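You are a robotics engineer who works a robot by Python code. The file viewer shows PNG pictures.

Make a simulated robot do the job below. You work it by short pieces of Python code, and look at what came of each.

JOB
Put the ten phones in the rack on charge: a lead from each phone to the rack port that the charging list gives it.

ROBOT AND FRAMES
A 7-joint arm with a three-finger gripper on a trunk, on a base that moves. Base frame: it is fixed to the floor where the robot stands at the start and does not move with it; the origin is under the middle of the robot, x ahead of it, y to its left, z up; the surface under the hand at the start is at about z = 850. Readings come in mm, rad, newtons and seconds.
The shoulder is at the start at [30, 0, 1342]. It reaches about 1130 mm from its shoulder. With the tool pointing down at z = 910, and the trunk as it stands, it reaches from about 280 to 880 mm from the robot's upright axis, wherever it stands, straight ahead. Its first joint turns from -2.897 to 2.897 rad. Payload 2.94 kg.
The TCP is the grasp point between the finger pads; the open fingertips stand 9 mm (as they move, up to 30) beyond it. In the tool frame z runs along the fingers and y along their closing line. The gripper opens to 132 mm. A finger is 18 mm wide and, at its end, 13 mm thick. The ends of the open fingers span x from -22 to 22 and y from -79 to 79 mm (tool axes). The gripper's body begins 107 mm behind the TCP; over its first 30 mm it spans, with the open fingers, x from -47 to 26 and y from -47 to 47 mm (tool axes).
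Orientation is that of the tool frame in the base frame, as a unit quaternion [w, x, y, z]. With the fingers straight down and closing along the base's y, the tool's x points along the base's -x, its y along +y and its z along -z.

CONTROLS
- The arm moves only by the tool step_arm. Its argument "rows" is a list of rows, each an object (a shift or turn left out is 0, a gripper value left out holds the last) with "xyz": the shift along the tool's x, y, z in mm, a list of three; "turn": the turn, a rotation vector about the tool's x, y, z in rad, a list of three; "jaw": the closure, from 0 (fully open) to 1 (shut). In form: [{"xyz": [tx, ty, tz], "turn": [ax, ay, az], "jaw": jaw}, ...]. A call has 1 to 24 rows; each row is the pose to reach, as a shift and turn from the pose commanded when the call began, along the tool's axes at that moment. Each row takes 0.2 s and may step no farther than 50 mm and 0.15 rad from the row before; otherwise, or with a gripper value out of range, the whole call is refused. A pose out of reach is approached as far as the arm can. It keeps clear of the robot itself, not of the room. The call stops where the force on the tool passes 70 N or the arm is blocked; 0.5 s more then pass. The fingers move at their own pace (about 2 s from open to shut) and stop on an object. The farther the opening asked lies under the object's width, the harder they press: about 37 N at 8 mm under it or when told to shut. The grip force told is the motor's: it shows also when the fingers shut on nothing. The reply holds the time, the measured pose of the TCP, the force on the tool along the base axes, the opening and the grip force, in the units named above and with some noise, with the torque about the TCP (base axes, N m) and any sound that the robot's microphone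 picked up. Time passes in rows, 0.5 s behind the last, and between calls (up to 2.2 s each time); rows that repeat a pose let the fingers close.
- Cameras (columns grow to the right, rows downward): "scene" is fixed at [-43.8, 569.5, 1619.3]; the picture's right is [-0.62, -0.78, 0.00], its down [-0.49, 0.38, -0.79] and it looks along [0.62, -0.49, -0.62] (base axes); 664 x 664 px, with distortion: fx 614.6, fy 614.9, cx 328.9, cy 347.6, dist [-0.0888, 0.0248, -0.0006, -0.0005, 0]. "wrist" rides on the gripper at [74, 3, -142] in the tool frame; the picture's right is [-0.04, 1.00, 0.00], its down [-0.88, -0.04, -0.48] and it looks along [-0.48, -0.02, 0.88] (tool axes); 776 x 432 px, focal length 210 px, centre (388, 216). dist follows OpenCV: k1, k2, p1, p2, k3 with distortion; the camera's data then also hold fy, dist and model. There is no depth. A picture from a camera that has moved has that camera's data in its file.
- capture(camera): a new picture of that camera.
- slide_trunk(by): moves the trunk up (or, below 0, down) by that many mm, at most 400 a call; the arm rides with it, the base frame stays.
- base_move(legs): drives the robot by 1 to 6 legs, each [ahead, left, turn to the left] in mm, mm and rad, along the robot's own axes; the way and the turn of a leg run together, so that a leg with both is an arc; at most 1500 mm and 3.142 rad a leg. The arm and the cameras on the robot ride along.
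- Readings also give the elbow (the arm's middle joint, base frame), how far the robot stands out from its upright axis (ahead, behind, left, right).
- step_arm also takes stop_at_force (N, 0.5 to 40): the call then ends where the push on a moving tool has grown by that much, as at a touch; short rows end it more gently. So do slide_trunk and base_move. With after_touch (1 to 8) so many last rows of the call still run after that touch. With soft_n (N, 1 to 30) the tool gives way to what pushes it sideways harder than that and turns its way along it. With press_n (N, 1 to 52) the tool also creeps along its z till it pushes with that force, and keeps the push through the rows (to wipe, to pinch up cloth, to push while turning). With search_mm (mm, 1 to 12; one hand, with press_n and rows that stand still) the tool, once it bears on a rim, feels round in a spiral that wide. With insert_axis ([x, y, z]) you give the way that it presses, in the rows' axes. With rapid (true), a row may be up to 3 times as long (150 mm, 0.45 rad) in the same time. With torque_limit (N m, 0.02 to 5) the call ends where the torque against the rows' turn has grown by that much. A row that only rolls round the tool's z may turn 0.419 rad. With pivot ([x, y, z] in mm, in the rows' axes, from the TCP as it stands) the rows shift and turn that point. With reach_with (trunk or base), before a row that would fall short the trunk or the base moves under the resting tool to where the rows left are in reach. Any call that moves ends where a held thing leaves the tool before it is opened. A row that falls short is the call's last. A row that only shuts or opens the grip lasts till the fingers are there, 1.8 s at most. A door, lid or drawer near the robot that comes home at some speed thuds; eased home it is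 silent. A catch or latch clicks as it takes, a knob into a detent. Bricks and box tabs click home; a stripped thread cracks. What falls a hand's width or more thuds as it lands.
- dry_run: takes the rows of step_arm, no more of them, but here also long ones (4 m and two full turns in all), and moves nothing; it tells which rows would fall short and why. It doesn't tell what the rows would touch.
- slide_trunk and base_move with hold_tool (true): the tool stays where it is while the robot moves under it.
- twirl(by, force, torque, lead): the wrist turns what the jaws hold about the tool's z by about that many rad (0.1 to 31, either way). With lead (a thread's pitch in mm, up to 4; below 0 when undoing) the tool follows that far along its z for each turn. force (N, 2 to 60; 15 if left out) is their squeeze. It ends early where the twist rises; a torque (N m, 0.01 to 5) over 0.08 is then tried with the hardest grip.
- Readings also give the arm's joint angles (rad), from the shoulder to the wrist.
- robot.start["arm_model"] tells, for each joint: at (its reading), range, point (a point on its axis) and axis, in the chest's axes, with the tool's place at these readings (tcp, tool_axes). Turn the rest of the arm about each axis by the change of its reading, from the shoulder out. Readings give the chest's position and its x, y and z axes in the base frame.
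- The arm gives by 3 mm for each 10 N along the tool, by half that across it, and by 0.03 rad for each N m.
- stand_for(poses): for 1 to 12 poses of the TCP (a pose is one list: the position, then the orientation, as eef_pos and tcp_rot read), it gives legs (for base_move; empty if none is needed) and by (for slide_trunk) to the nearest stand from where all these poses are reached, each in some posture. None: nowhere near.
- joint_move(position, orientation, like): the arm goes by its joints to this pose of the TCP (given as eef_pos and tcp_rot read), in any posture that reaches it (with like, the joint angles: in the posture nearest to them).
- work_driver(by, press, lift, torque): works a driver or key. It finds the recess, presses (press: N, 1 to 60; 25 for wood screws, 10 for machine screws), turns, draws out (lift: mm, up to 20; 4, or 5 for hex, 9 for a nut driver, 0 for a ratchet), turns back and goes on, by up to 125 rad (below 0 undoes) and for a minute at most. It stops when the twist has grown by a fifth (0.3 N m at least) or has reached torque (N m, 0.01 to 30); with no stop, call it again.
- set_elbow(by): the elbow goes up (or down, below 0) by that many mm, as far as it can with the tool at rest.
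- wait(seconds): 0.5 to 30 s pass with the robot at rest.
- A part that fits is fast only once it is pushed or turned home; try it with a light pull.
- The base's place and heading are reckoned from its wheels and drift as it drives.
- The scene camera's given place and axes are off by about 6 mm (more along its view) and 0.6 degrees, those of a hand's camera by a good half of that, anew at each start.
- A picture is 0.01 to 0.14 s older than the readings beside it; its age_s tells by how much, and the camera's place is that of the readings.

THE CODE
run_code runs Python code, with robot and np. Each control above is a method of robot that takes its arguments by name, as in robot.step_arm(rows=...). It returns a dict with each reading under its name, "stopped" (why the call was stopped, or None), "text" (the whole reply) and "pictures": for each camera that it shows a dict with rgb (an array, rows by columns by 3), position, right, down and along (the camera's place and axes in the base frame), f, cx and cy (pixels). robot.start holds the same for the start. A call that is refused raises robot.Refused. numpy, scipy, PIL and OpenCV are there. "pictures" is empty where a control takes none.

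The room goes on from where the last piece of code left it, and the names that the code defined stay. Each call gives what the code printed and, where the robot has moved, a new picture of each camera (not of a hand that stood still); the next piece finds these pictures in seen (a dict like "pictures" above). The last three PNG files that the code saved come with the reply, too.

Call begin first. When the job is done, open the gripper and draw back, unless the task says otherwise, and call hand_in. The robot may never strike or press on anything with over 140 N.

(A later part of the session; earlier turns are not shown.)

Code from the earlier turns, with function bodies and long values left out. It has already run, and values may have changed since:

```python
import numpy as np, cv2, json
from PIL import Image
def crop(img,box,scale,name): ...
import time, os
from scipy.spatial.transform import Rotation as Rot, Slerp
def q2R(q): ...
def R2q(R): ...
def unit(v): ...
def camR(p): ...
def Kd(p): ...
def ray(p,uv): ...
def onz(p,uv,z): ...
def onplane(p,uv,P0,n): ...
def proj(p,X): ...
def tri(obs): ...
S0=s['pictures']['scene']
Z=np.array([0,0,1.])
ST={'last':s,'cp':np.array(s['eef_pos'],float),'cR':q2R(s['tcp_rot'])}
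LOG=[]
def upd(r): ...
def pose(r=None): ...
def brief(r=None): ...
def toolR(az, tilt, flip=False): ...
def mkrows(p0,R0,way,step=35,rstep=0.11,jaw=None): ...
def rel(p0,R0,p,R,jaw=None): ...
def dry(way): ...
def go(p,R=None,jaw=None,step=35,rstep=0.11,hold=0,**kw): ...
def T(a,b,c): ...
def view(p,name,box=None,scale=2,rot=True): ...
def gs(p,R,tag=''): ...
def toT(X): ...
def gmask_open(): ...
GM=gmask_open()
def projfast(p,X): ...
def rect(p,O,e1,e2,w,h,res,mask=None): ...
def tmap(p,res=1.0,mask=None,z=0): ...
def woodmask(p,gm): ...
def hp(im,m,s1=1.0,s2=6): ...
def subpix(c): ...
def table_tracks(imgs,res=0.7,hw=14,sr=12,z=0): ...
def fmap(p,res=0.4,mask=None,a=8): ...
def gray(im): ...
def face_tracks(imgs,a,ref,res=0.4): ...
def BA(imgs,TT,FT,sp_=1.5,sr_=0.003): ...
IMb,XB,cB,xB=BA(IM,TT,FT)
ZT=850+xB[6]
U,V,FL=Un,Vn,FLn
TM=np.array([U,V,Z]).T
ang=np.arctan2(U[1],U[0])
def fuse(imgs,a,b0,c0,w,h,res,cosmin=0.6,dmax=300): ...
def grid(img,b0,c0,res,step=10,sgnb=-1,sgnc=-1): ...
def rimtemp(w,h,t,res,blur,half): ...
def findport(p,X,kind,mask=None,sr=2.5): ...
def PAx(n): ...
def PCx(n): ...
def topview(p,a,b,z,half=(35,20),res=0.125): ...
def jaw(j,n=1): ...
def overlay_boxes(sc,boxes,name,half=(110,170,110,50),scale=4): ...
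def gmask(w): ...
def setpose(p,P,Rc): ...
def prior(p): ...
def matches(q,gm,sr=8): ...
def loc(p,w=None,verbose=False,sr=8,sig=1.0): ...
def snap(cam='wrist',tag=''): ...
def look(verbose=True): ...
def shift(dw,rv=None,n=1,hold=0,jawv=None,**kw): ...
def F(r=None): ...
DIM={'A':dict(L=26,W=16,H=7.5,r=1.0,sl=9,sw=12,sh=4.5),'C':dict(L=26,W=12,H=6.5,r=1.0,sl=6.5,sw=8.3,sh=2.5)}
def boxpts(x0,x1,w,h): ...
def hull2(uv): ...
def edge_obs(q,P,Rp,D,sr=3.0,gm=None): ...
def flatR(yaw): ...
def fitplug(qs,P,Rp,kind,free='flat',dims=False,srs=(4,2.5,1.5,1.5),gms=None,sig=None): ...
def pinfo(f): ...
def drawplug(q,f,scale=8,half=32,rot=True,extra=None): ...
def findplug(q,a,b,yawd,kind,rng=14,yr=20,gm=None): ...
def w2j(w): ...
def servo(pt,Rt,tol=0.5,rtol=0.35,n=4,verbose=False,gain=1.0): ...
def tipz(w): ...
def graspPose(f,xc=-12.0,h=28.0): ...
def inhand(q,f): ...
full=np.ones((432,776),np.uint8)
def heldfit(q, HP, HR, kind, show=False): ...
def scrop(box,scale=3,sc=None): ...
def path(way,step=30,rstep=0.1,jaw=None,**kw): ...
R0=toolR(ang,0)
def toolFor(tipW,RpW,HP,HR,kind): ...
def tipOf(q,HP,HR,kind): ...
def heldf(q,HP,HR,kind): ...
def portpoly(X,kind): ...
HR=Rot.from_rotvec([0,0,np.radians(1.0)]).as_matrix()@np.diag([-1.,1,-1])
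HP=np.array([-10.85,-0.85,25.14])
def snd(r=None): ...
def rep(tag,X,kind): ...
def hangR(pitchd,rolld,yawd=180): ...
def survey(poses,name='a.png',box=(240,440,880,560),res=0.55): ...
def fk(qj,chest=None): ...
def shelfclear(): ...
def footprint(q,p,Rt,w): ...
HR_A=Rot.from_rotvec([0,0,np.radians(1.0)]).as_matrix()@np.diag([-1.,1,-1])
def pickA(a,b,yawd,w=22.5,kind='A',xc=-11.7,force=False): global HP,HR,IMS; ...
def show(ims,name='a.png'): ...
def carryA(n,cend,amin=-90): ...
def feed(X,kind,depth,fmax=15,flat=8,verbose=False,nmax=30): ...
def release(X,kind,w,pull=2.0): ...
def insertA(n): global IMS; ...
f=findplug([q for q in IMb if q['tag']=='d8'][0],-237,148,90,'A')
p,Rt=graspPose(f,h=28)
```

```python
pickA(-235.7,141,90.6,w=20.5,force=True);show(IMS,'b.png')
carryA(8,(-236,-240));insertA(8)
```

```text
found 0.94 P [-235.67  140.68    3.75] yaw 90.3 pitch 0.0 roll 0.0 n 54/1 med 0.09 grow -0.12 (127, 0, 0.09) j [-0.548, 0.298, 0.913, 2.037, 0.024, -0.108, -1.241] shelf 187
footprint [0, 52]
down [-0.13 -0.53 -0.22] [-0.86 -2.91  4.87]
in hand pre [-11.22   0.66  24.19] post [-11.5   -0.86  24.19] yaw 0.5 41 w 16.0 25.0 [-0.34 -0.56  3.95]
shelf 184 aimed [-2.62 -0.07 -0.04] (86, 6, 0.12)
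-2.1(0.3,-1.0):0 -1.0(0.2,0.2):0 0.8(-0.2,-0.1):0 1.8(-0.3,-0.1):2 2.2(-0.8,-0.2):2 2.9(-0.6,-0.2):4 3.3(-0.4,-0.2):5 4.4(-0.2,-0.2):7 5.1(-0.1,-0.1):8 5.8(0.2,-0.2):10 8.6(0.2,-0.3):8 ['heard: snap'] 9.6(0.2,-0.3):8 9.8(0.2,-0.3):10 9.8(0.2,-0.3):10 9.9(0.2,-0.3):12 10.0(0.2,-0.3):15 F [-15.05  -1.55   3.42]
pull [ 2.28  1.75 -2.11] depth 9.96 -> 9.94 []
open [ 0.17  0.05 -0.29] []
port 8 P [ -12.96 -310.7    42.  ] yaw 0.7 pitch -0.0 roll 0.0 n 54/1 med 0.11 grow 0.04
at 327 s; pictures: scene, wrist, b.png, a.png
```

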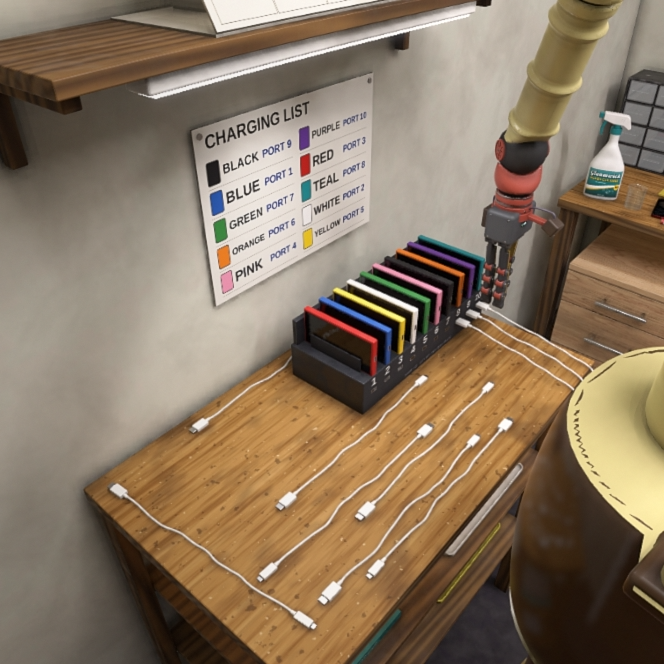

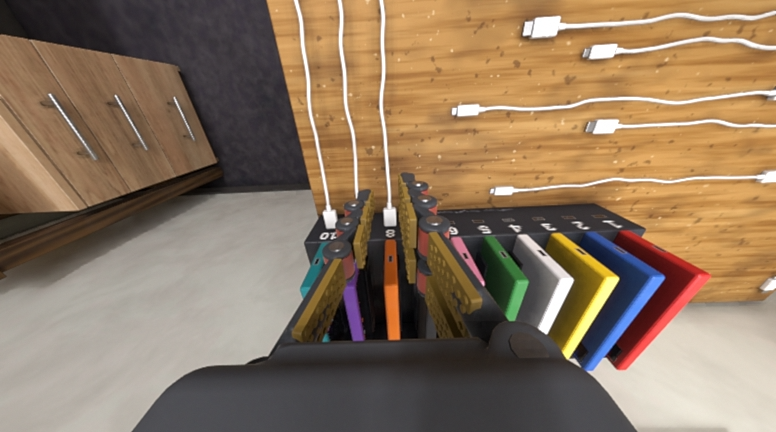

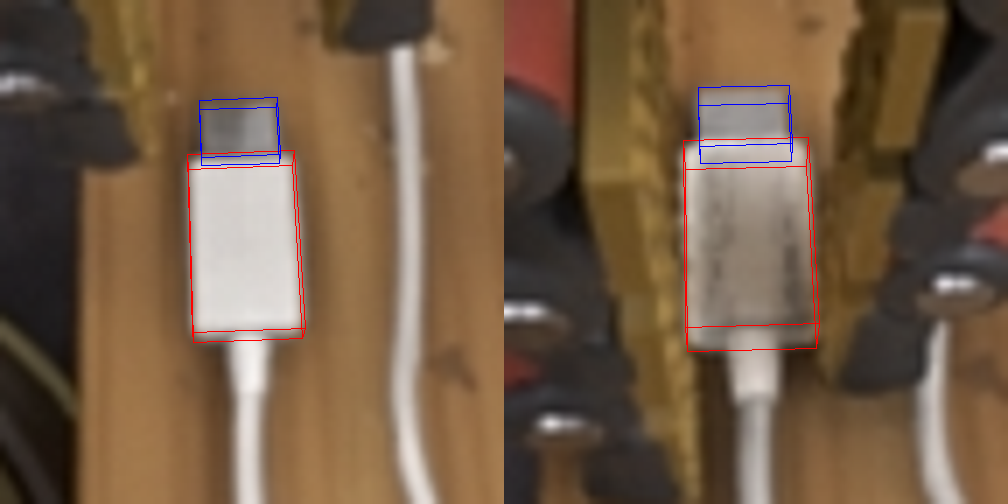

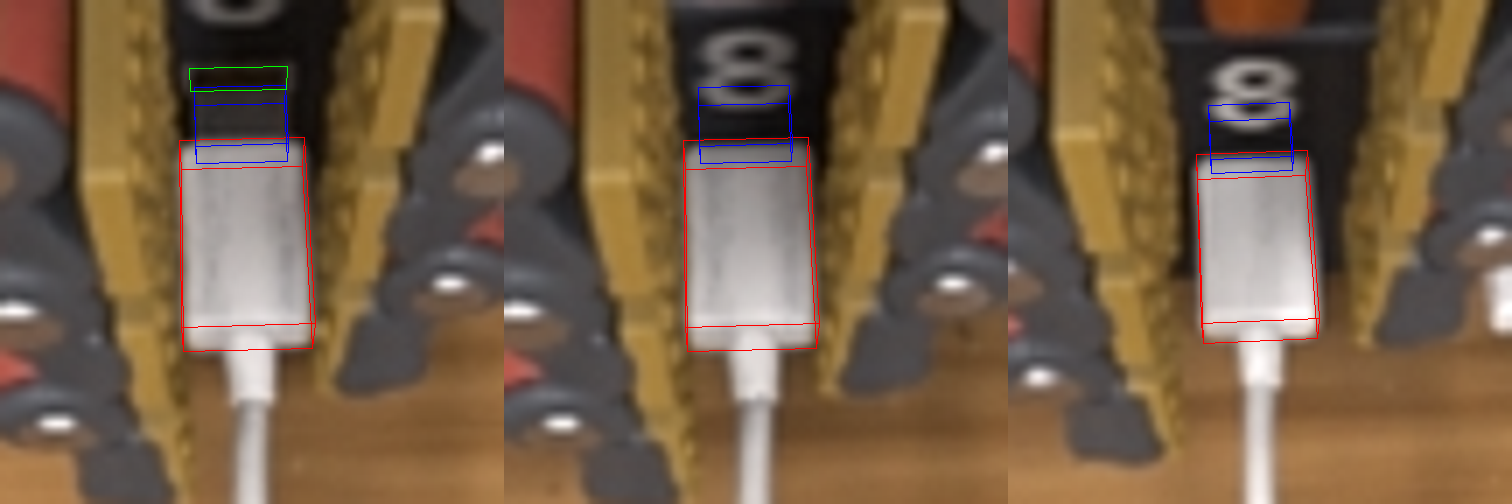

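```python
path([(T(-100,-100,150),toolR(ang+0.8,0))])
pickA(-136,158,90);i0=IMS
carryA(7,(-135,-210));insertA(7);I7=i0[1:]+IMS[2:]
path([(T(-120,-220,150),toolR(ang-0.8,0))])
pickA(-209,-141,-90);i0=IMS
carryA(6,(-209,227));insertA(6);show(I7+i0[1:]+IMS[2:])
```

```text
found 0.90 P [-136.42  159.46    3.75] yaw 90.5 pitch 0.0 roll 0.0 n 43/1 med 0.14 grow -0.09 (143, 0, 0.09) j [-0.487, 0.55, 0.611, 1.957, -0.051, 0.017, -1.21] shelf 114
footprint [0, 0]
down [ 0.49 -0.52  0.07] [-0.71 -0.5   1.72]
in hand pre [-11.76  -0.14  24.54] post [-12.6   -1.03  24.54] yaw 0.6 57 w 16.1 27.3 [ 0.07  0.22 -0.28]
shelf 114 aimed [-2.38  0.17  0.26] (92, 6, 0.13)
-2.1(-0.3,-0.7):0 ['stops so far: 1, the hardest at 85 N'] -0.5(-0.9,-0.6):0 ['stops so far: 1, the hardest at 85 N'] 0.9(0.4,0.3):0 ['stops so far: 1, the hardest at 85 N'] 0.9(0.3,0.2):0 ['stops so far: 1, the hardest at 85 N'] 2.4(0.5,0.2):3 ['stops so far: 1, the hardest at 85 N'] 3.3(0.4,0.2):4 ['stops so far: 1, the hardest at 85 N'] 4.0(0.3,0.2):6 ['stops so far: 1, the hardest at 85 N'] 4.3(0.3,0.2):7 ['stops so far: 1, the hardest at 85 N'] 5.0(0.4,0.1):8 ['stops so far: 1, the hardest at 85 N'] 5.3(0.4,0.1):10 ['stops so far: 1, the hardest at 85 N'] 5.6(0.4,0.2):11 ['stops so far: 1, the hardest at 85 N'] 8.2(0.3,0.1):9 ['stops so far: 1, the hardest at 85 N'] 9.0(0.3,-0.0):8 ['heard: snap', 'stops so far: 1, the hardest at 85 N'] 9.8(0.3,-0.0):9 ['stops so far: 1, the hardest at 85 N'] 9.9(0.3,-0.1):10 ['stops so far: 1, the hardest at 85 N'] 9.9(0.3,-0.1):12 ['stops so far: 1, the hardest at 85 N'] 9.9(0.3,-0.1):16 ['stops so far: 1, the hardest at 85 N'] F [-16.    -1.94  -1.04]
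pull [2.92 0.53 0.14] depth 9.94 -> 9.92 ['stops so far: 1, the hardest at 85 N']
open [ 0.98 -1.09  0.56] ['stops so far: 1, the hardest at 85 N']
port 7 P [ -12.98 -270.62   42.  ] yaw -0.2 pitch -0.0 roll 0.0 n 53/1 med 0.09 grow 0.05
found 0.96 P [-208.97 -141.15    3.75] yaw -89.8 pitch 0.0 roll 0.0 n 56/1 med 0.10 grow 0.02 (68, 7, 0.16) j [0.447, 0.443, 0.632, 2.039, 0.047, 0.017, 0.888] shelf 192
footprint [0, 0]
down [-0.62 -0.42 -0.42] [0.32 0.32 0.01]
in hand pre [-11.26  -0.36  25.4 ] post [-10.75  -0.86  25.4 ] yaw 1.4 47 w 16.1 28.8 [-0.13  0.12 -0.16]
shelf 120 aimed [-3.85 -0.37 -0.24] (110, 6, 0.11)
-2.6(0.1,-0.0):0 ['stops so far: 1, the hardest at 85 N'] -1.6(0.5,-1.0):1 ['stops so far: 1, the hardest at 85 N'] 0.1(0.0,0.8):-0 ['stops so far: 1, the hardest at 85 N'] 0.2(-0.1,0.8):1 ['stops so far: 1, the hardest at 85 N'] 1.8(0.2,0.7):1 ['stops so far: 1, the hardest at 85 N'] 2.4(0.1,0.6):3 ['stops so far: 1, the hardest at 85 N'] 2.7(0.1,0.6):4 ['stops so far: 1, the hardest at 85 N'] 3.5(0.1,0.7):5 ['stops so far: 1, the hardest at 85 N'] 4.0(0.1,0.6):6 ['stops so far: 1, the hardest at 85 N'] 4.6(0.2,0.6):8 ['stops so far: 1, the hardest at 85 N'] 4.9(0.3,0.6):8 ['stops so far: 1, the hardest at 85 N'] 7.7(0.4,0.5):9 ['stops so far: 1, the hardest at 85 N'] 7.9(0.4,0.5):8 ['stops so far: 1, the hardest at 85 N'] 9.2(0.4,0.4):8 ['heard: snap', 'stops so far: 1, the hardest at 85 N'] 9.4(0.4,0.4):9 ['stops so far: 1, the hardest at 85 N'] 9.6(0.4,0.4):12 ['stops so far: 1, the hardest at 85 N'] 9.6(0.4,0.4):15 ['stops so far: 1, the hardest at 85 N'] F [-15.17   0.74   3.79]
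pull [ 2.46  1.84 -4.92] depth 9.60 -> 9.57 ['stops so far: 1, the hardest at 85 N']
open [ 0.63  0.68 -0.67] ['stops so far: 1, the hardest at 85 N']
port 6 P [ -12.84 -230.82   42.  ] yaw 0.4 pitch -0.0 roll -0.0 n 52/1 med 0.07 grow -0.00
at 445 s; hardest force stop 85 N; pictures: scene, wrist
```

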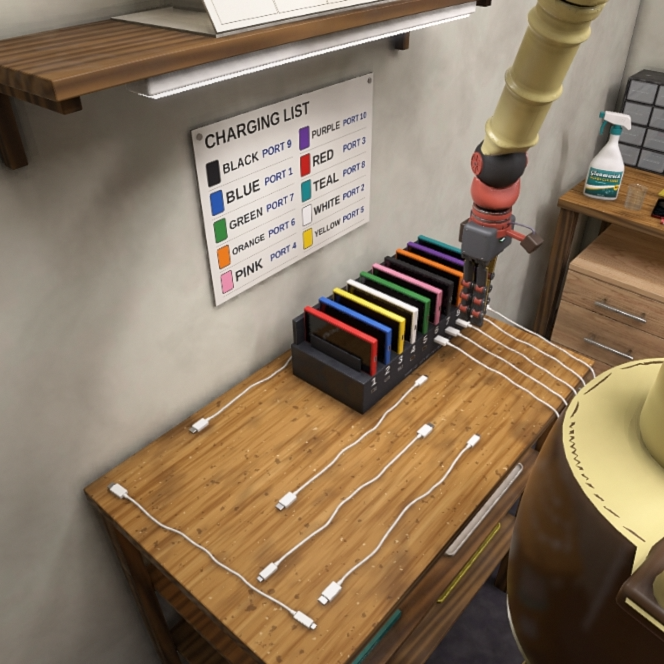

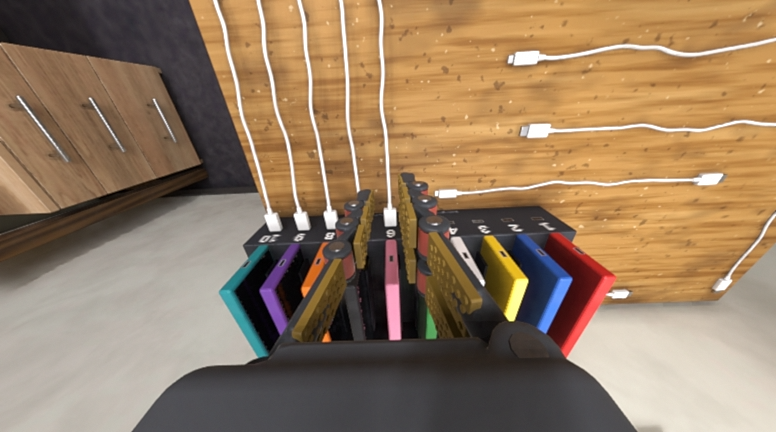

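```python
HIST=[]
class Stop(Exception): pass
def upd(r):
    ST['last']=r;HIST.append({k:v for k,v in r.items() if k!='pictures'})
    if r.get('stopped') and not ST.get('allow'): 
        print(r['text']);raise Stop(r['stopped'])
    return r
_snd=snd
def snd(r=None): return [l for l in _snd(r) if not l.startswith('stops so far')]
W=[p for p in LOG if p is not None and p['cam']=='wrist']
idx=[i for i,p in enumerate(W) if np.linalg.norm(toT(p['tp'])[:2]-[-136,150])<60 and i>len(W)-90]
for i in range(idx[0],idx[-1]+10):
    p=W[i];Rr=TM.T@p['tR'];print(i,toT(p['tp']),'tilt %.1f yaw %.1f'%(np.degrees(np.arccos(-Rr[2,2])),np.degrees(np.arctan2(-Rr[1,0],-Rr[0,0]))),p['w'])
print(open('printed.txt').read()[-300:]); print(os.listdir('pics')[-8:])
```

```text
177 [-132.56  176.72   71.38] tilt 0.2 yaw 89.9 22.4
178 [-132.56  176.72   71.38] tilt 0.2 yaw 89.9 22.4
179 [-138.26  149.6    38.48] tilt 0.2 yaw 90.9 22.4
180 [-138.26  149.6    38.48] tilt 0.2 yaw 90.9 22.4
181 [-135.02  150.64   28.68] tilt 0.2 yaw 90.5 22.4
182 [-136.    149.7    27.08] tilt 0.1 yaw 90.5 22.4
183 [-136.87  147.72   26.98] tilt 0.1 yaw 90.5 22.4
184 [-136.74  148.41   28.58] tilt 0.3 yaw 90.3 22.8
185 [-136.87  148.84   28.68] tilt 0.3 yaw 90.3 16.1
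186 [ -46.44 -265.85   70.28] tilt 0.4 yaw 0.0 16.1
187 [ -37.72 -270.98   65.28] tilt 0.1 yaw 0.9 16.1
188 [ -37.83 -271.06   65.88] tilt 0.1 yaw 0.9 16.1
189 [ -37.63 -269.37   66.38] tilt 0.2 yaw 0.9 16.1
190 [ -37.58 -269.68   66.48] tilt 0.4 yaw 0.9 16.1
191 [ -37.58 -269.68   66.48] tilt 0.4 yaw 0.9 16.1
192 [ -37.33 -270.54   66.18] tilt 0.5 yaw 0.9 16.1
193 [ -34.87 -270.99   66.38] tilt 0.5 yaw 0.9 16.1
194 [ -34.06 -269.3    67.48] tilt 0.5 yaw 1.2 16.1

['298_scene.json', '312_wrist.json', '370_wrist.json', '627_wrist.png', '035_wrist.png', '466_wrist.png', '523_wrist.png', '479_wrist.json']
at 445 s; pictures: none, as the robot has not moved
```

```python
path([(T(-110,-60,150),R0)]);print(ST['last']['joint angles'],ST['last']['elbow'])
r=upd(robot.slide_trunk(by=-120,hold_tool=True));print(r['joint angles'],r['elbow'],r['chest position'],toT(pose()[0]),snd())
print(dry([(T(-108,-38,28),R0)]),dry([(T(-235,-31,430),R0)]),dry([(T(-235,-191,430),R0)]))
q=look()
```

```text
[0.099, 0.3, 0.621, 1.972, -0.01, 0.239, -0.267] [299.8, -26.3, 1662.1]
[0.101, 0.059, 0.571, 2.014, -0.003, 0.489, -0.274] [209.7, -16.9, 1616.6] [3.8, 1.1, 1234.0] [-107.87  -59.09  149.68] []
every row is in reach every row is in reach every row is in reach
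loc (218, 4, 0.09) tool [-107.9   -59.24  150.23] d prior [0.2  0.84 0.43] d eef [-0.03 -0.15  0.55] rot [-0.12  0.03  0.11]
at 452 s; pictures: scene, wrist
```

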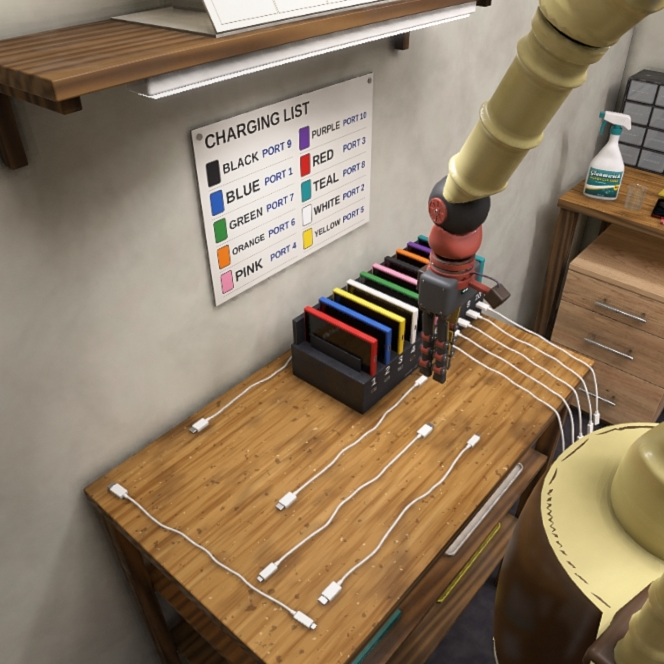

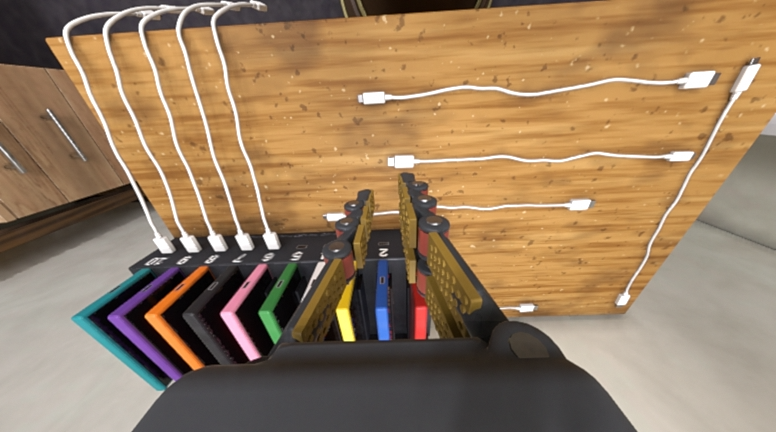

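```python
for uv in [(497,600),(505,540),(525,480),(542,490),(560,455)]:
    o,d=ray(S0,uv);t=-np.dot(o[:2],d[:2])/np.dot(d[:2],d[:2]);X=o+t*d;print(uv,np.linalg.norm(X[:2]).round(),X[2].round(),end=' | ')
print()
def servo(pt,Rt,tol=0.5,rtol=0.35,n=4,verbose=False,gain=1.0,rot=True):
    for i in range(n+1):
        q=look(False);e=pt-q['pt'];er=Rot.from_matrix(Rt@q['Rt'].T).as_rotvec()
        if not rot or np.degrees(np.linalg.norm(er))<rtol: er=er*0
        if verbose: print('  servo',q['n'],e@TM,np.degrees(er)@TM)
        if (np.abs(e@TM)<=tol).all() and not er.any() or i==n: return q
        assert abs(ST['last']['joint angles'][5])>0.12,'wrist nearly straight'
        shift(e*gain,er,n=int(max(1,np.ceil(np.linalg.norm(e)/12),np.ceil(np.linalg.norm(er)/0.06))),hold=1)
def pickA(a,b,yawd,w=22.5,kind='A',xc=-11.7,force=False,hi0=110):
    global HP,HR,IMS
    f=dict(P=T(a,b,3.75),R=flatR(np.radians(yawd)));p,Rt=graspPose(f,h=75)
    p0,Rs=pose();hi=max(hi0,toT(p0)[2]);mid=p0.copy();mid[2]=ZT+hi;ph=p-Rt[:,0]*min(30,max(0,175-a) if abs(yawd)<45 else 30);ph2=ph.copy();ph2[2]=ZT+min(hi,130)
    r=path([(mid,Rs),(ph2,Rt),(ph,Rt)],jaw=w2j(w));upd(robot.wait(seconds=0.5))
    assert np.linalg.norm(pose()[0]-ph)<10,'short'
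    q1=look(False);f=findplug(q1,a,b,yawd,kind);print('found %.2f'%f['score'],pinfo(f),q1['n'],'j',ST['last']['joint angles'],'shelf %.0f'%shelfclear())
    IMS=[drawplug(q1,f,7,36)];assert f['score']>0.8,'no plug'
    p,Rt=graspPose(f,xc,39);p=p+Rt[:,1]*0.6;fp=footprint(q1,p,Rt,w);print('footprint',fp);assert force or max(fp)<25,'blocked'
    q=servo(p,Rt,(0.7,0.7,1.5),0.6,n=3)
    p[2]=ZT+31;q=servo(p,Rt,(0.8,0.8,1.5),n=1,rot=False)
    p[2]=ZT+tipz(w)+0.4;q=servo(p,Rt,(0.8,0.8,0.6),n=4,rot=False,gain=0.8);upd(robot.wait(seconds=0.5));print('down',(q['pt']-p)@Rt,F())
    assert F()[2]<6 and q['pt'][2]-p[2]<1.2,'not down'
    jaw(w2j(DIM[kind]['W']-8.5));r=upd(robot.wait(seconds=0.5));q3=look(False)
    x0=inhand(q3,f)[0];HP=np.array([x0[0],-0.85,q3['pt'][2]-ZT-DIM[kind]['H']/2]);HR=HR_A.copy()
    f1=fitplug([q3],q3['pt']+q3['Rt']@HP,q3['Rt']@HR,kind,srs=(2,1.5,1.2),gms=[full])
    if f1 is not None:
        h1,r1=inhand(q3,f1);print('in hand pre',x0,'post',h1,'yaw %.1f'%np.degrees(np.arctan2(-r1[1,0],-r1[0,0])),f1['n'],'w',r['gripper_width'],r['gripper_force'],F())
        if abs(h1[0]-HP[0])<1.5: HP[0]=0.5*(HP[0]+h1[0])
    IMS.append(drawplug(q3,heldf(q3,HP,HR,kind),7,36))
    assert abs(r['gripper_width']-DIM[kind]['W'])<1,'bad width'
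    shift(Z*25,n=2)
path([(T(-100,50,150),toolR(ang+0.8,0))])
pickA(-32,222,90);i0=IMS
carryA(5,(-28,-146));insertA(5);show(i0[1:]+IMS)
```

```text
(497, 600) 189.0 761.0 | (505, 540) 204.0 914.0 | (525, 480) 203.0 1039.0 | (542, 490) 181.0 1023.0 | (560, 455) 175.0 1088.0 | 
found 0.97 P [-31.84 224.55   3.75] yaw 90.6 pitch 0.0 roll 0.0 n 53/1 med 0.07 grow -0.03 (175, 0, 0.1) j [-0.541, 0.337, 0.586, 1.744, 0.003, 0.468, -1.21] shelf 108
footprint [0, 0]
down [-0.15  0.7  -0.33] [ 0.05 -0.05  0.13]
in hand pre [-12.05  -1.4   24.43] post [-11.67  -0.95  24.43] yaw 1.3 54 w 16.4 26.7 [-0.11 -0.15  0.19]
shelf 69 aimed [-3.23 -0.03 -0.39] (121, 6, 0.12)
-1.6(0.1,-0.0):0 0.2(0.2,0.3):-0 1.1(1.1,-0.3):0 1.6(0.7,-0.3):1 2.3(1.0,-0.4):2 2.5(1.0,-0.4):4 3.2(0.8,-0.4):6 3.9(0.3,-0.4):7 4.7(0.3,-0.4):7 5.1(0.2,-0.4):8 5.8(0.2,-0.4):10 6.3(0.2,-0.4):11 9.6(0.2,-0.4):8 ['heard: snap'] 10.2(0.3,-0.4):8 10.3(0.3,-0.4):9 10.3(0.3,-0.5):11 10.4(0.4,-0.5):15 F [-15.2   -6.03   0.55]
pull [ 2.96  2.83 -2.18] depth 10.42 -> 10.39 []
open [ 0.36  0.79 -0.71] []
port 5 P [ -13.12 -190.62   42.  ] yaw 0.7 pitch -0.0 roll 0.0 n 54/1 med 0.09 grow -0.00
at 507 s; pictures: scene, wrist
```

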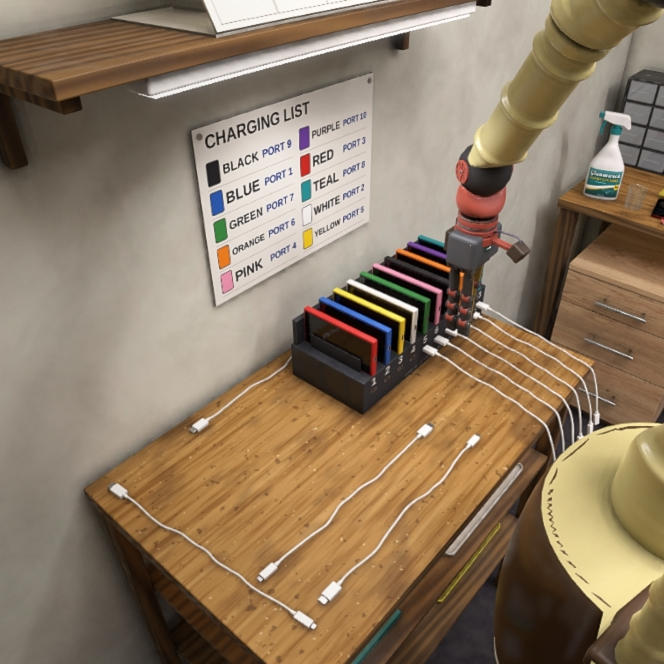

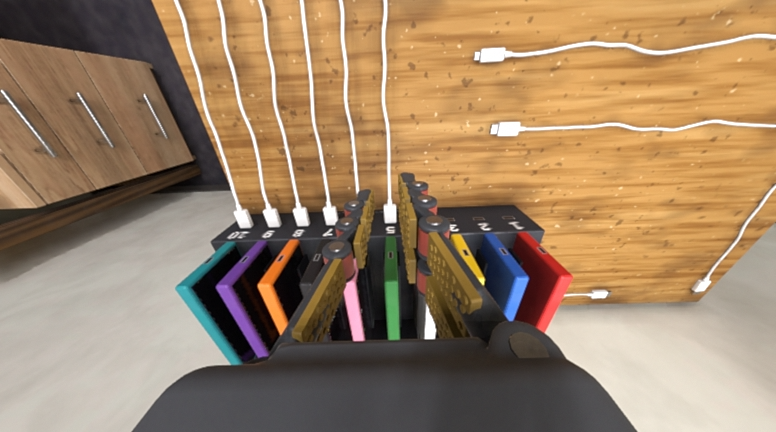

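```python
def show(ims,name='a.png'):
    h=max(i.shape[0] for i in ims);im=Image.fromarray(np.hstack([np.pad(i,((0,h-i.shape[0]),(0,0),(0,0))) for i in ims]))
    if im.width>1500: im=im.resize((1500,int(im.height*1500/im.width)),Image.LANCZOS)
    im.save(name)
path([(T(-100,50,150),toolR(ang+0.8,0))])
pickA(-185,297,90);i0=IMS
carryA(4,(-185,-72));insertA(4);I4=i0[1:]+IMS[2:]
path([(T(-120,-100,150),toolR(ang-0.8,0))])
pickA(-108.4,-37.5,-91);i0=IMS
carryA(3,(-98,331));insertA(3);show(I4+i0[1:]+IMS[2:])
```

```text
found 0.94 P [-185.46  297.49    3.75] yaw 90.2 pitch 0.0 roll 0.0 n 56/1 med 0.10 grow -0.14 (135, 0, 0.09) j [-0.855, 0.159, 0.726, 1.918, 0.002, 0.335, -0.892] shelf 220
footprint [0, 0]
down [0.02 0.05 0.29] [-0.11  0.39  1.21]
in hand pre [-11.68   0.01  24.08] post [-11.71  -0.89  24.07] yaw 1.2 47 w 15.9 27.8 [-0.12 -0.19  0.18]
shelf 117 aimed [-2.46  0.12 -0.32] (133, 6, 0.11)
-2.4(0.2,-0.3):-0 -1.1(-0.2,0.2):-0 0.4(-0.5,-0.3):0 1.1(-0.7,-0.3):1 1.9(-0.1,-0.3):2 3.1(-0.2,-0.4):4 3.6(-0.2,-0.4):5 4.7(-0.1,-0.5):7 5.1(-0.1,-0.5):8 5.6(-0.1,-0.5):10 5.6(-0.1,-0.5):10 8.2(-0.1,-0.5):8 9.2(0.0,-0.5):8 ['heard: snap'] 9.9(-0.0,-0.5):9 9.9(-0.0,-0.5):9 10.0(-0.0,-0.6):12 10.0(-0.0,-0.6):15 F [-15.43  -0.38   0.82]
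pull [ 2.46 -0.93  0.36] depth 10.04 -> 10.05 []
open [-0.41 -0.56  0.89] []
port 4 P [ -13.09 -150.94   42.  ] yaw 1.0 pitch -0.0 roll 0.0 n 54/1 med 0.10 grow 0.01
found 0.96 P [-108.81  -38.15    3.75] yaw -91.8 pitch 0.0 roll 0.0 n 57/1 med 0.13 grow -0.06 (71, 3, 0.15) j [0.096, 0.154, 0.74, 1.906, -0.012, 0.344, 1.319] shelf 158
footprint [0, 0]
down [-0.57  0.4  -0.6 ] [-0.05  0.1  -0.08]
in hand pre [-11.77  -1.02  25.15] post [-11.03  -0.86  25.15] yaw 1.3 46 w 16.1 28.0 [-0.25 -0.29  0.23]
shelf 80 aimed [-3.66 -0.12 -0.04] (143, 5, 0.11)
-2.5(-0.0,-0.8):-0 -1.3(0.9,0.4):-0 -0.4(-0.6,0.7):0 0.7(0.4,-0.9):-0 1.8(0.5,-0.9):1 2.9(0.5,-0.9):2 3.3(0.5,-0.9):5 4.1(0.5,-0.9):6 4.2(0.5,-0.9):6 4.7(0.5,-0.9):7 5.3(0.5,-0.9):9 5.3(0.5,-0.9):9 5.8(0.5,-0.9):11 8.4(0.5,-0.9):9 ['heard: snap'] 9.6(0.5,-0.9):9 10.0(0.5,-0.9):9 10.0(0.5,-0.9):12 10.0(0.5,-0.9):15 F [-15.38  -1.46   0.72]
pull [ 4.89  1.36 -1.9 ] depth 10.05 -> 10.01 []
open [1.67 0.59 0.57] []
port 3 P [ -13.28 -110.68   42.  ] yaw 1.1 pitch -0.0 roll -0.0 n 54/1 med 0.11 grow 0.07
at 626 s; pictures: scene, wrist, a.png
```

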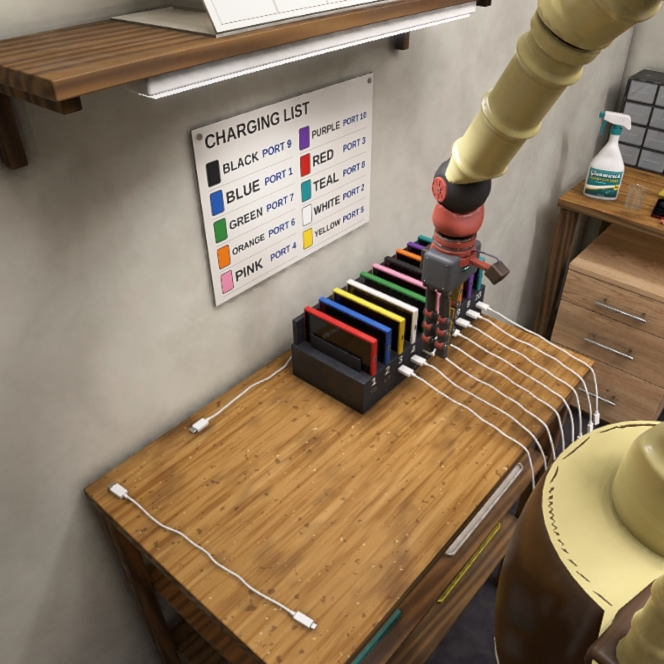

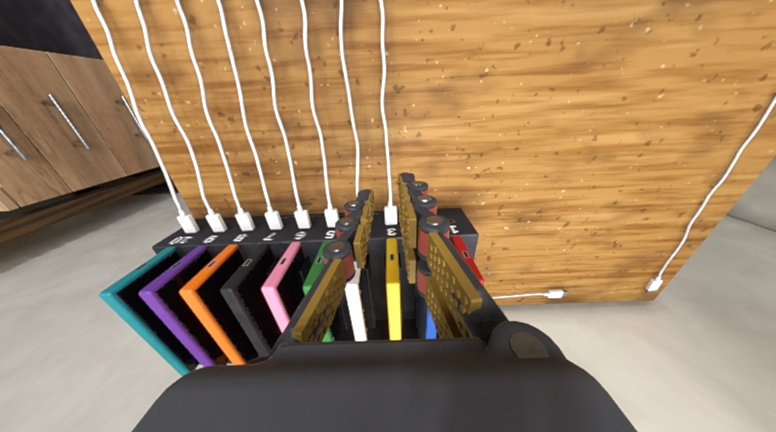

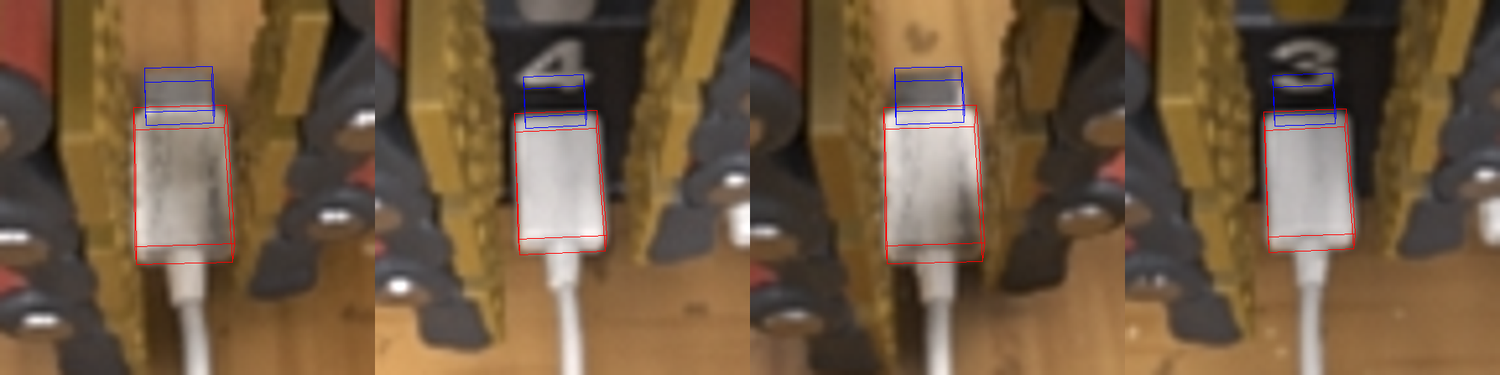

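```python
q=IMb[0];g=gray(q['rgb']);
X,e=tri([(S0,(369,222)),(q,(333,290.5))]);print(toT(X),e)
# wall plane by matching the list between hand pictures
def wallscore(a,qs):
    ims=[rect(q,T(a,100,330),-V,-Z,400,150,1.0,GM) for q in qs];sc=[]
    for i in range(len(qs)):
        for j in range(i):
            m=ims[i][1]&ims[j][1]
            if m.sum()>5000:
                A=hp(ims[i][0],ims[i][1],1.5,8)[m];B=hp(ims[j][0],ims[j][1],1.5,8)[m];sc.append(np.corrcoef(A,B)[0,1])
    return np.round(sc,2)
qs=[q for q in IMb if q['tag'] in('','c4','c5','e3','e1')]
for a in range(225,275,5): print(a,wallscore(a,qs))
path([(T(-60,200,130),R0),(T(60,300,90),R0)]);print(shelfclear(),ST['last']['joint angles'])
path([(T(130,340,75),R0)]);print(shelfclear(),ST['last']['joint angles']);q=look()
for a,b,y in [(184,389,4),(200,205,90)]:
    f=findplug(q,a,b,y,'A');print(f['score'],pinfo(f))
```

```text
[ 230.46 -305.92  183.72] [array([ 0.9, -1.4]), array([ 1.3, -1.5])]
225 [0.81 0.9  0.85]
230 [0.9  0.95 0.95]
235 [0.97 0.97 0.98]
240 [0.9  0.93 0.93]
245 [0.81 0.86 0.81]
250 [0.78 0.76 0.67]
255 [0.79 0.66 0.54]
260 [0.79 0.58 0.44]
265 [0.79 0.51 0.37]
270 [0.79 0.45 0.31]
56.29203928225212 [-0.585, 0.506, 0.557, 1.398, 0.005, 0.684, 0.4]
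38.68951135863823 [-0.595, 0.717, 0.463, 1.161, -0.002, 0.799, 0.422]
loc (139, 0, 0.07) tool [133.3  340.29  72.97] d prior [-0.17 -0.27  0.21] d eef [-0.71 -0.89  0.19] rot [-0.04  0.13  0.05]
0.0 P [166.68 379.4    3.75] yaw -16.0 pitch 0.0 roll 0.0 n 0/0 med 9.00 grow 0.00
0.92014045 P [199.74 205.89   3.75] yaw 92.9 pitch 0.0 roll 0.0 n 39/1 med 0.08 grow -0.09
at 631 s; pictures: scene, wrist
```

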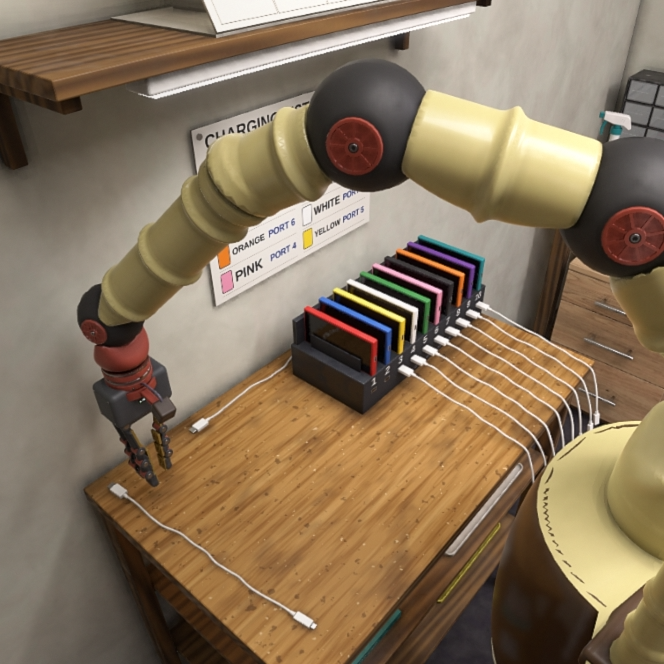

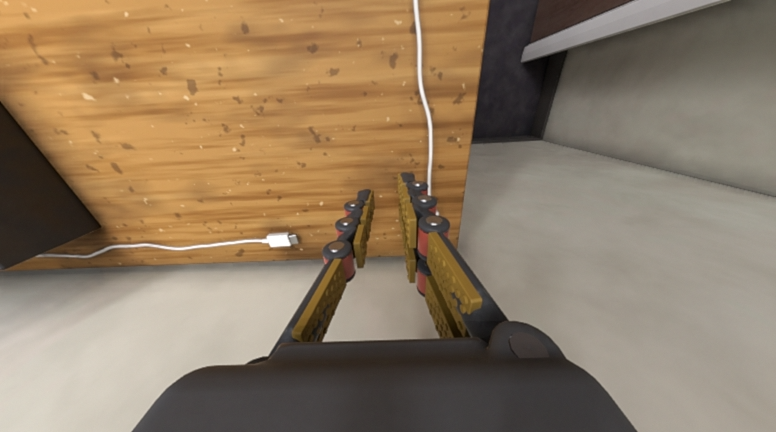

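```python
r=upd(robot.slide_trunk(by=-90,hold_tool=True));print(r['joint angles'],toT(r['elbow']),shelfclear())
path([(T(150,385,75),toolR(ang+0.05,0))],step=15);print(toT(ST['last']['elbow']),shelfclear());q=look()
f=findplug(q,184,389,4,'A');print(f['score'],pinfo(f))
assert shelfclear()>45
pickA(*toT(f['P'])[:2],4,hi0=75);show(IMS)
```

```text
[-0.595, 0.597, 0.452, 1.169, 0.0, 0.915, 0.421] [-196.04  191.51  562.28] 69.12128180240596
[-187.15  217.75  541.18] 70.21171617337552
loc (129, 0, 0.07) tool [148.83 382.61  75.89] d prior [ 0.29 -0.54  0.21] d eef [-0.   -0.8   0.81] rot [ 0.02  0.09 -0.12]
0.73993945 P [183.39 388.29   3.75] yaw 5.9 pitch 0.0 roll 0.0 n 24/1 med 0.08 grow 0.01
found 0.92 P [183.54 388.34   3.75] yaw 6.1 pitch 0.0 roll 0.0 n 34/1 med 0.08 grow 0.05 (107, 0, 0.08) j [-0.63, 0.764, 0.36, 0.983, 0.002, 1.031, 0.386] shelf 70
footprint [0, 0]
down [ 0.16 -0.38 -0.45] [ 0.04 -0.25  0.61]
in hand pre [-11.98   0.3   24.76] post [-11.71  -1.07  24.76] yaw 0.6 62 w 16.1 26.1 [-0.22 -0.21 -0.04]
at 644 s; pictures: scene, wrist, a.png
```

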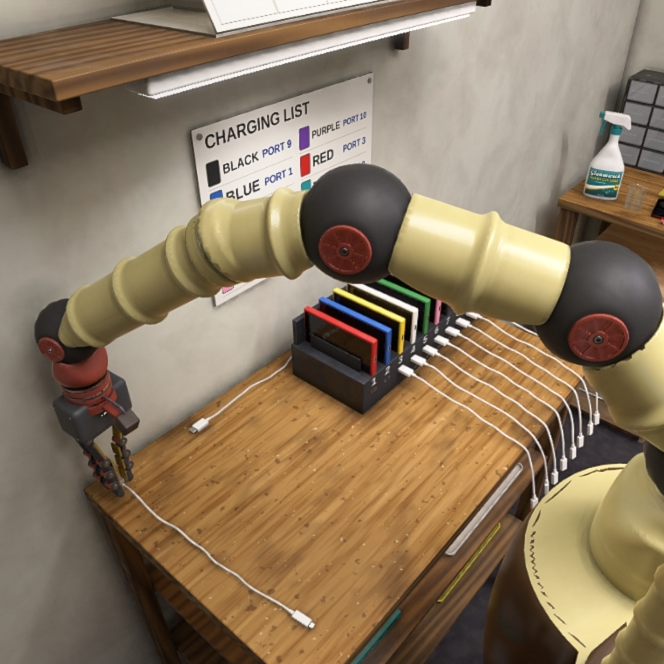

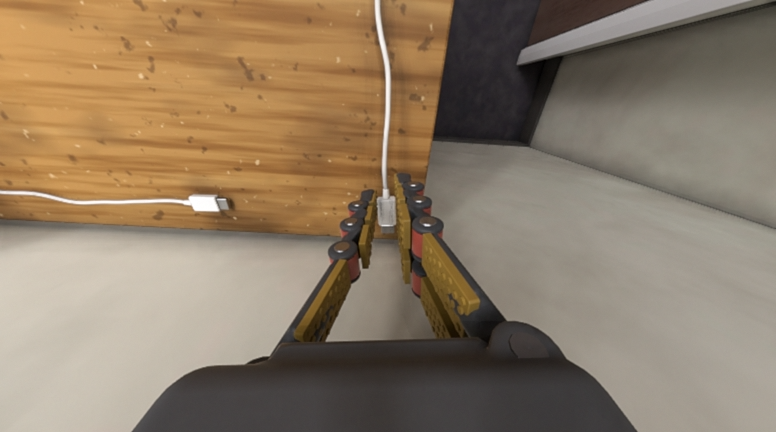

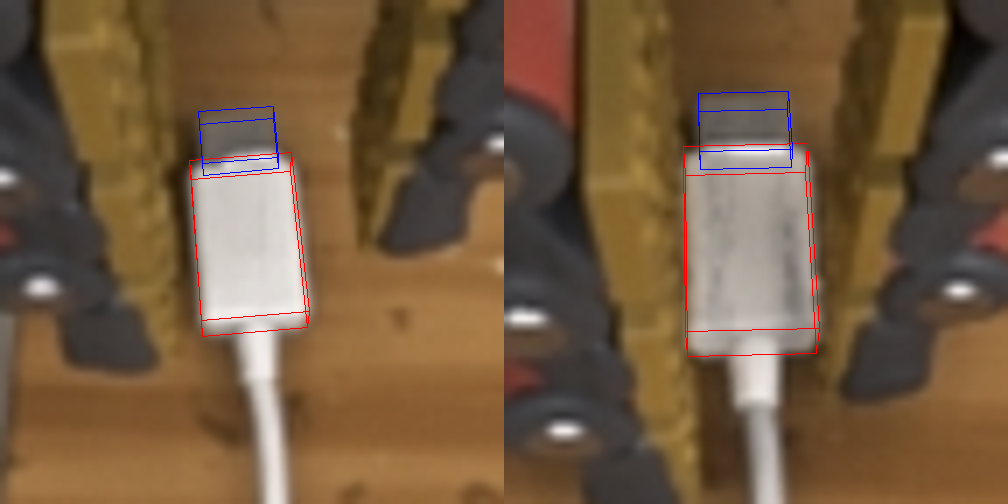

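```python
path([(T(70,230,100),toolR(ang-0.3,0))],step=20);print(shelfclear())
path([(T(-70,140,200),toolR(ang-0.6,0))],step=20);print(shelfclear())
r=upd(robot.slide_trunk(by=90,hold_tool=True));print(r['joint angles'],shelfclear())
carryA(2,(-150,300));insertA(2);show(IMS)
```

```text
71.41182549146751
104.86205508635283
[-0.37, -0.014, 0.625, 1.888, 0.0, 0.635, 0.789] 101.78667370415374
shelf 90 aimed [-2.78  0.32 -0.04] (156, 5, 0.11)
-1.0(-0.2,-0.6):0 -0.1(0.3,-0.1):1 1.5(0.1,-0.1):2 2.2(0.3,-0.1):2 2.7(0.5,-0.1):4 3.8(0.3,-0.1):6 4.1(0.3,-0.1):6 4.4(0.3,-0.1):8 4.6(0.4,-0.1):8 5.3(0.4,-0.1):10 5.5(0.4,-0.1):11 8.9(0.4,-0.1):8 ['heard: snap'] 9.6(0.3,-0.2):8 9.6(0.3,-0.2):12 9.7(0.3,-0.2):14 9.7(0.3,-0.2):16 F [-16.39   1.39   1.62]
pull [ 2.51  0.42 -2.37] depth 9.68 -> 9.65 []
open [ 0.92 -0.18 -0.7 ] []
port 2 P [-13.12 -70.68  42.  ] yaw 1.2 pitch -0.0 roll 0.0 n 54/1 med 0.13 grow 0.09
at 691 s; pictures: scene, wrist, a.png
```

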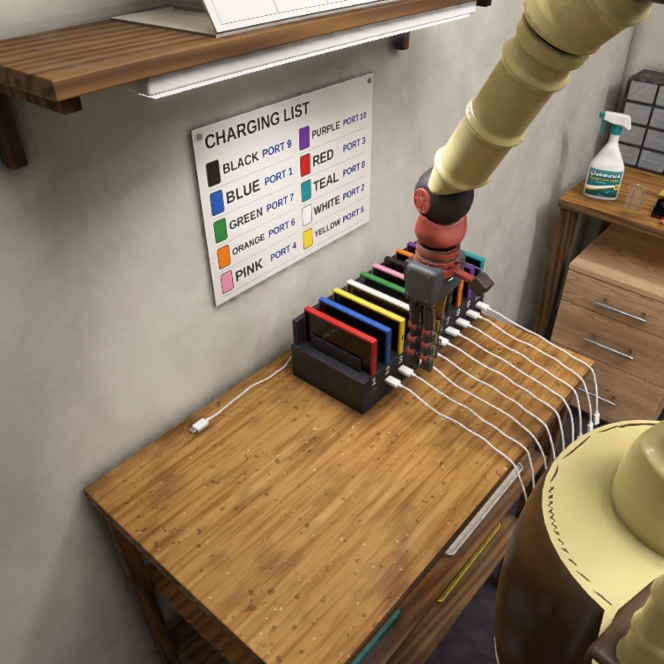

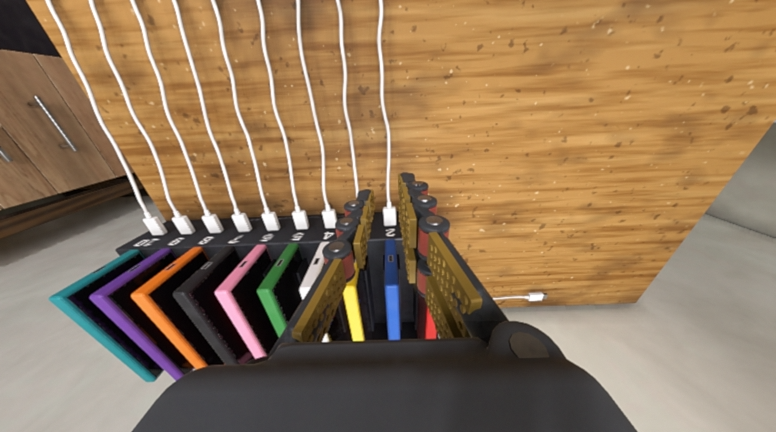

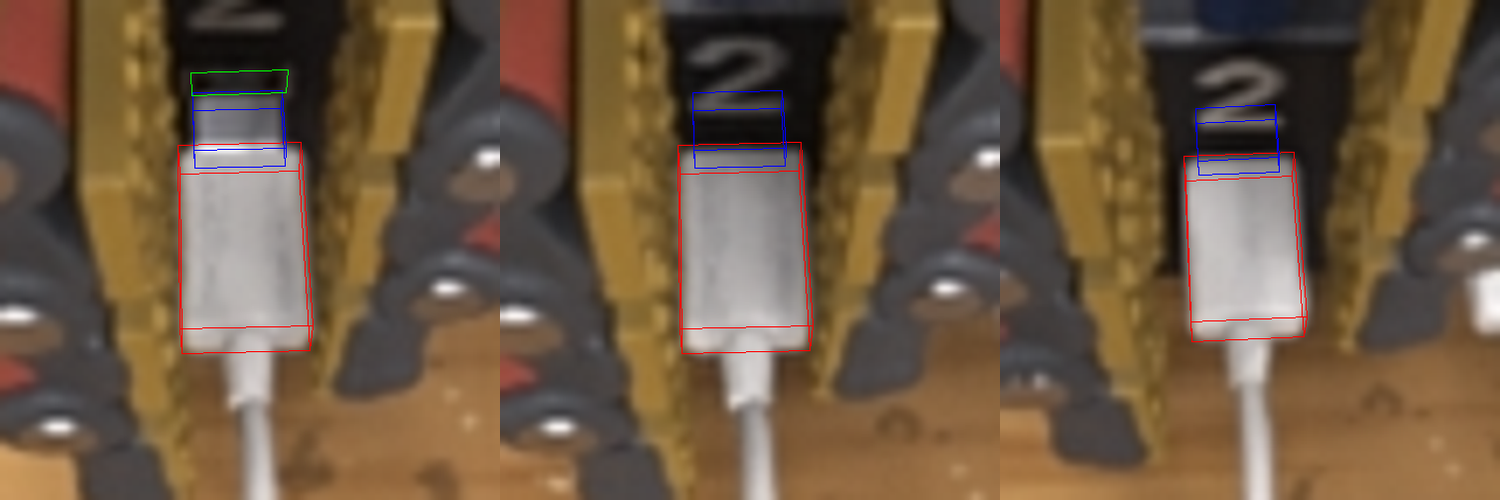

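```python
Ry=toolR(ang+np.pi/2,0)
path([(T(-80,100,150),toolR(ang+0.8,0))],jaw=w2j(70))
r=upd(robot.slide_trunk(by=-90,hold_tool=True))
path([(T(20,206,90),Ry),(T(120,206,50),Ry)],step=20);print(shelfclear(),ST['last']['joint angles'],ST['last']['gripper_width'])
q=servo(T(150,206,44),Ry,1.0,0.5,verbose=True)
f=findplug(q,199.7,205.9,93,'A',gm=full);print(f['score'],pinfo(f))
for i in range(3):
    shift(U*7.5,n=3,hold=2);q=look(False);print(toT(q['pt']),F(),shelfclear())
    assert np.abs(F()).max()<3
view(q,'a.png',(238,100,538,330),4)
```

```text
73.0532346337495 [-0.408, 0.461, 0.602, 1.278, 0.012, 0.798, -1.356] 70.1
  servo (132, 0, 0.11) [30.44  1.97 -4.26] [-0.39 -0.29 -0.36]
  servo (135, 0, 0.11) [ 0.23 -2.03  1.12] [0. 0. 0.]
  servo (135, 0, 0.09) [ 0.4   0.81 -1.42] [0. 0. 0.]
  servo (133, 0, 0.1) [ 0.62 -0.02 -0.35] [0. 0. 0.]
0.6468816 P [200.11 189.73   3.75] yaw 91.9 pitch 0.0 roll 0.0 n 26/1 med 0.11 grow -0.17
[157.54 206.26  43.31] [-0.07 -0.25  0.  ] 65.58373187517347
[165.08 206.94  43.94] [ 0.05 -0.01  0.08] 64.19882844373653
[172.01 206.04  43.66] [-0.14 -0.53  0.28] 63.550974232909184
at 706 s; pictures: scene, wrist, a.png
```

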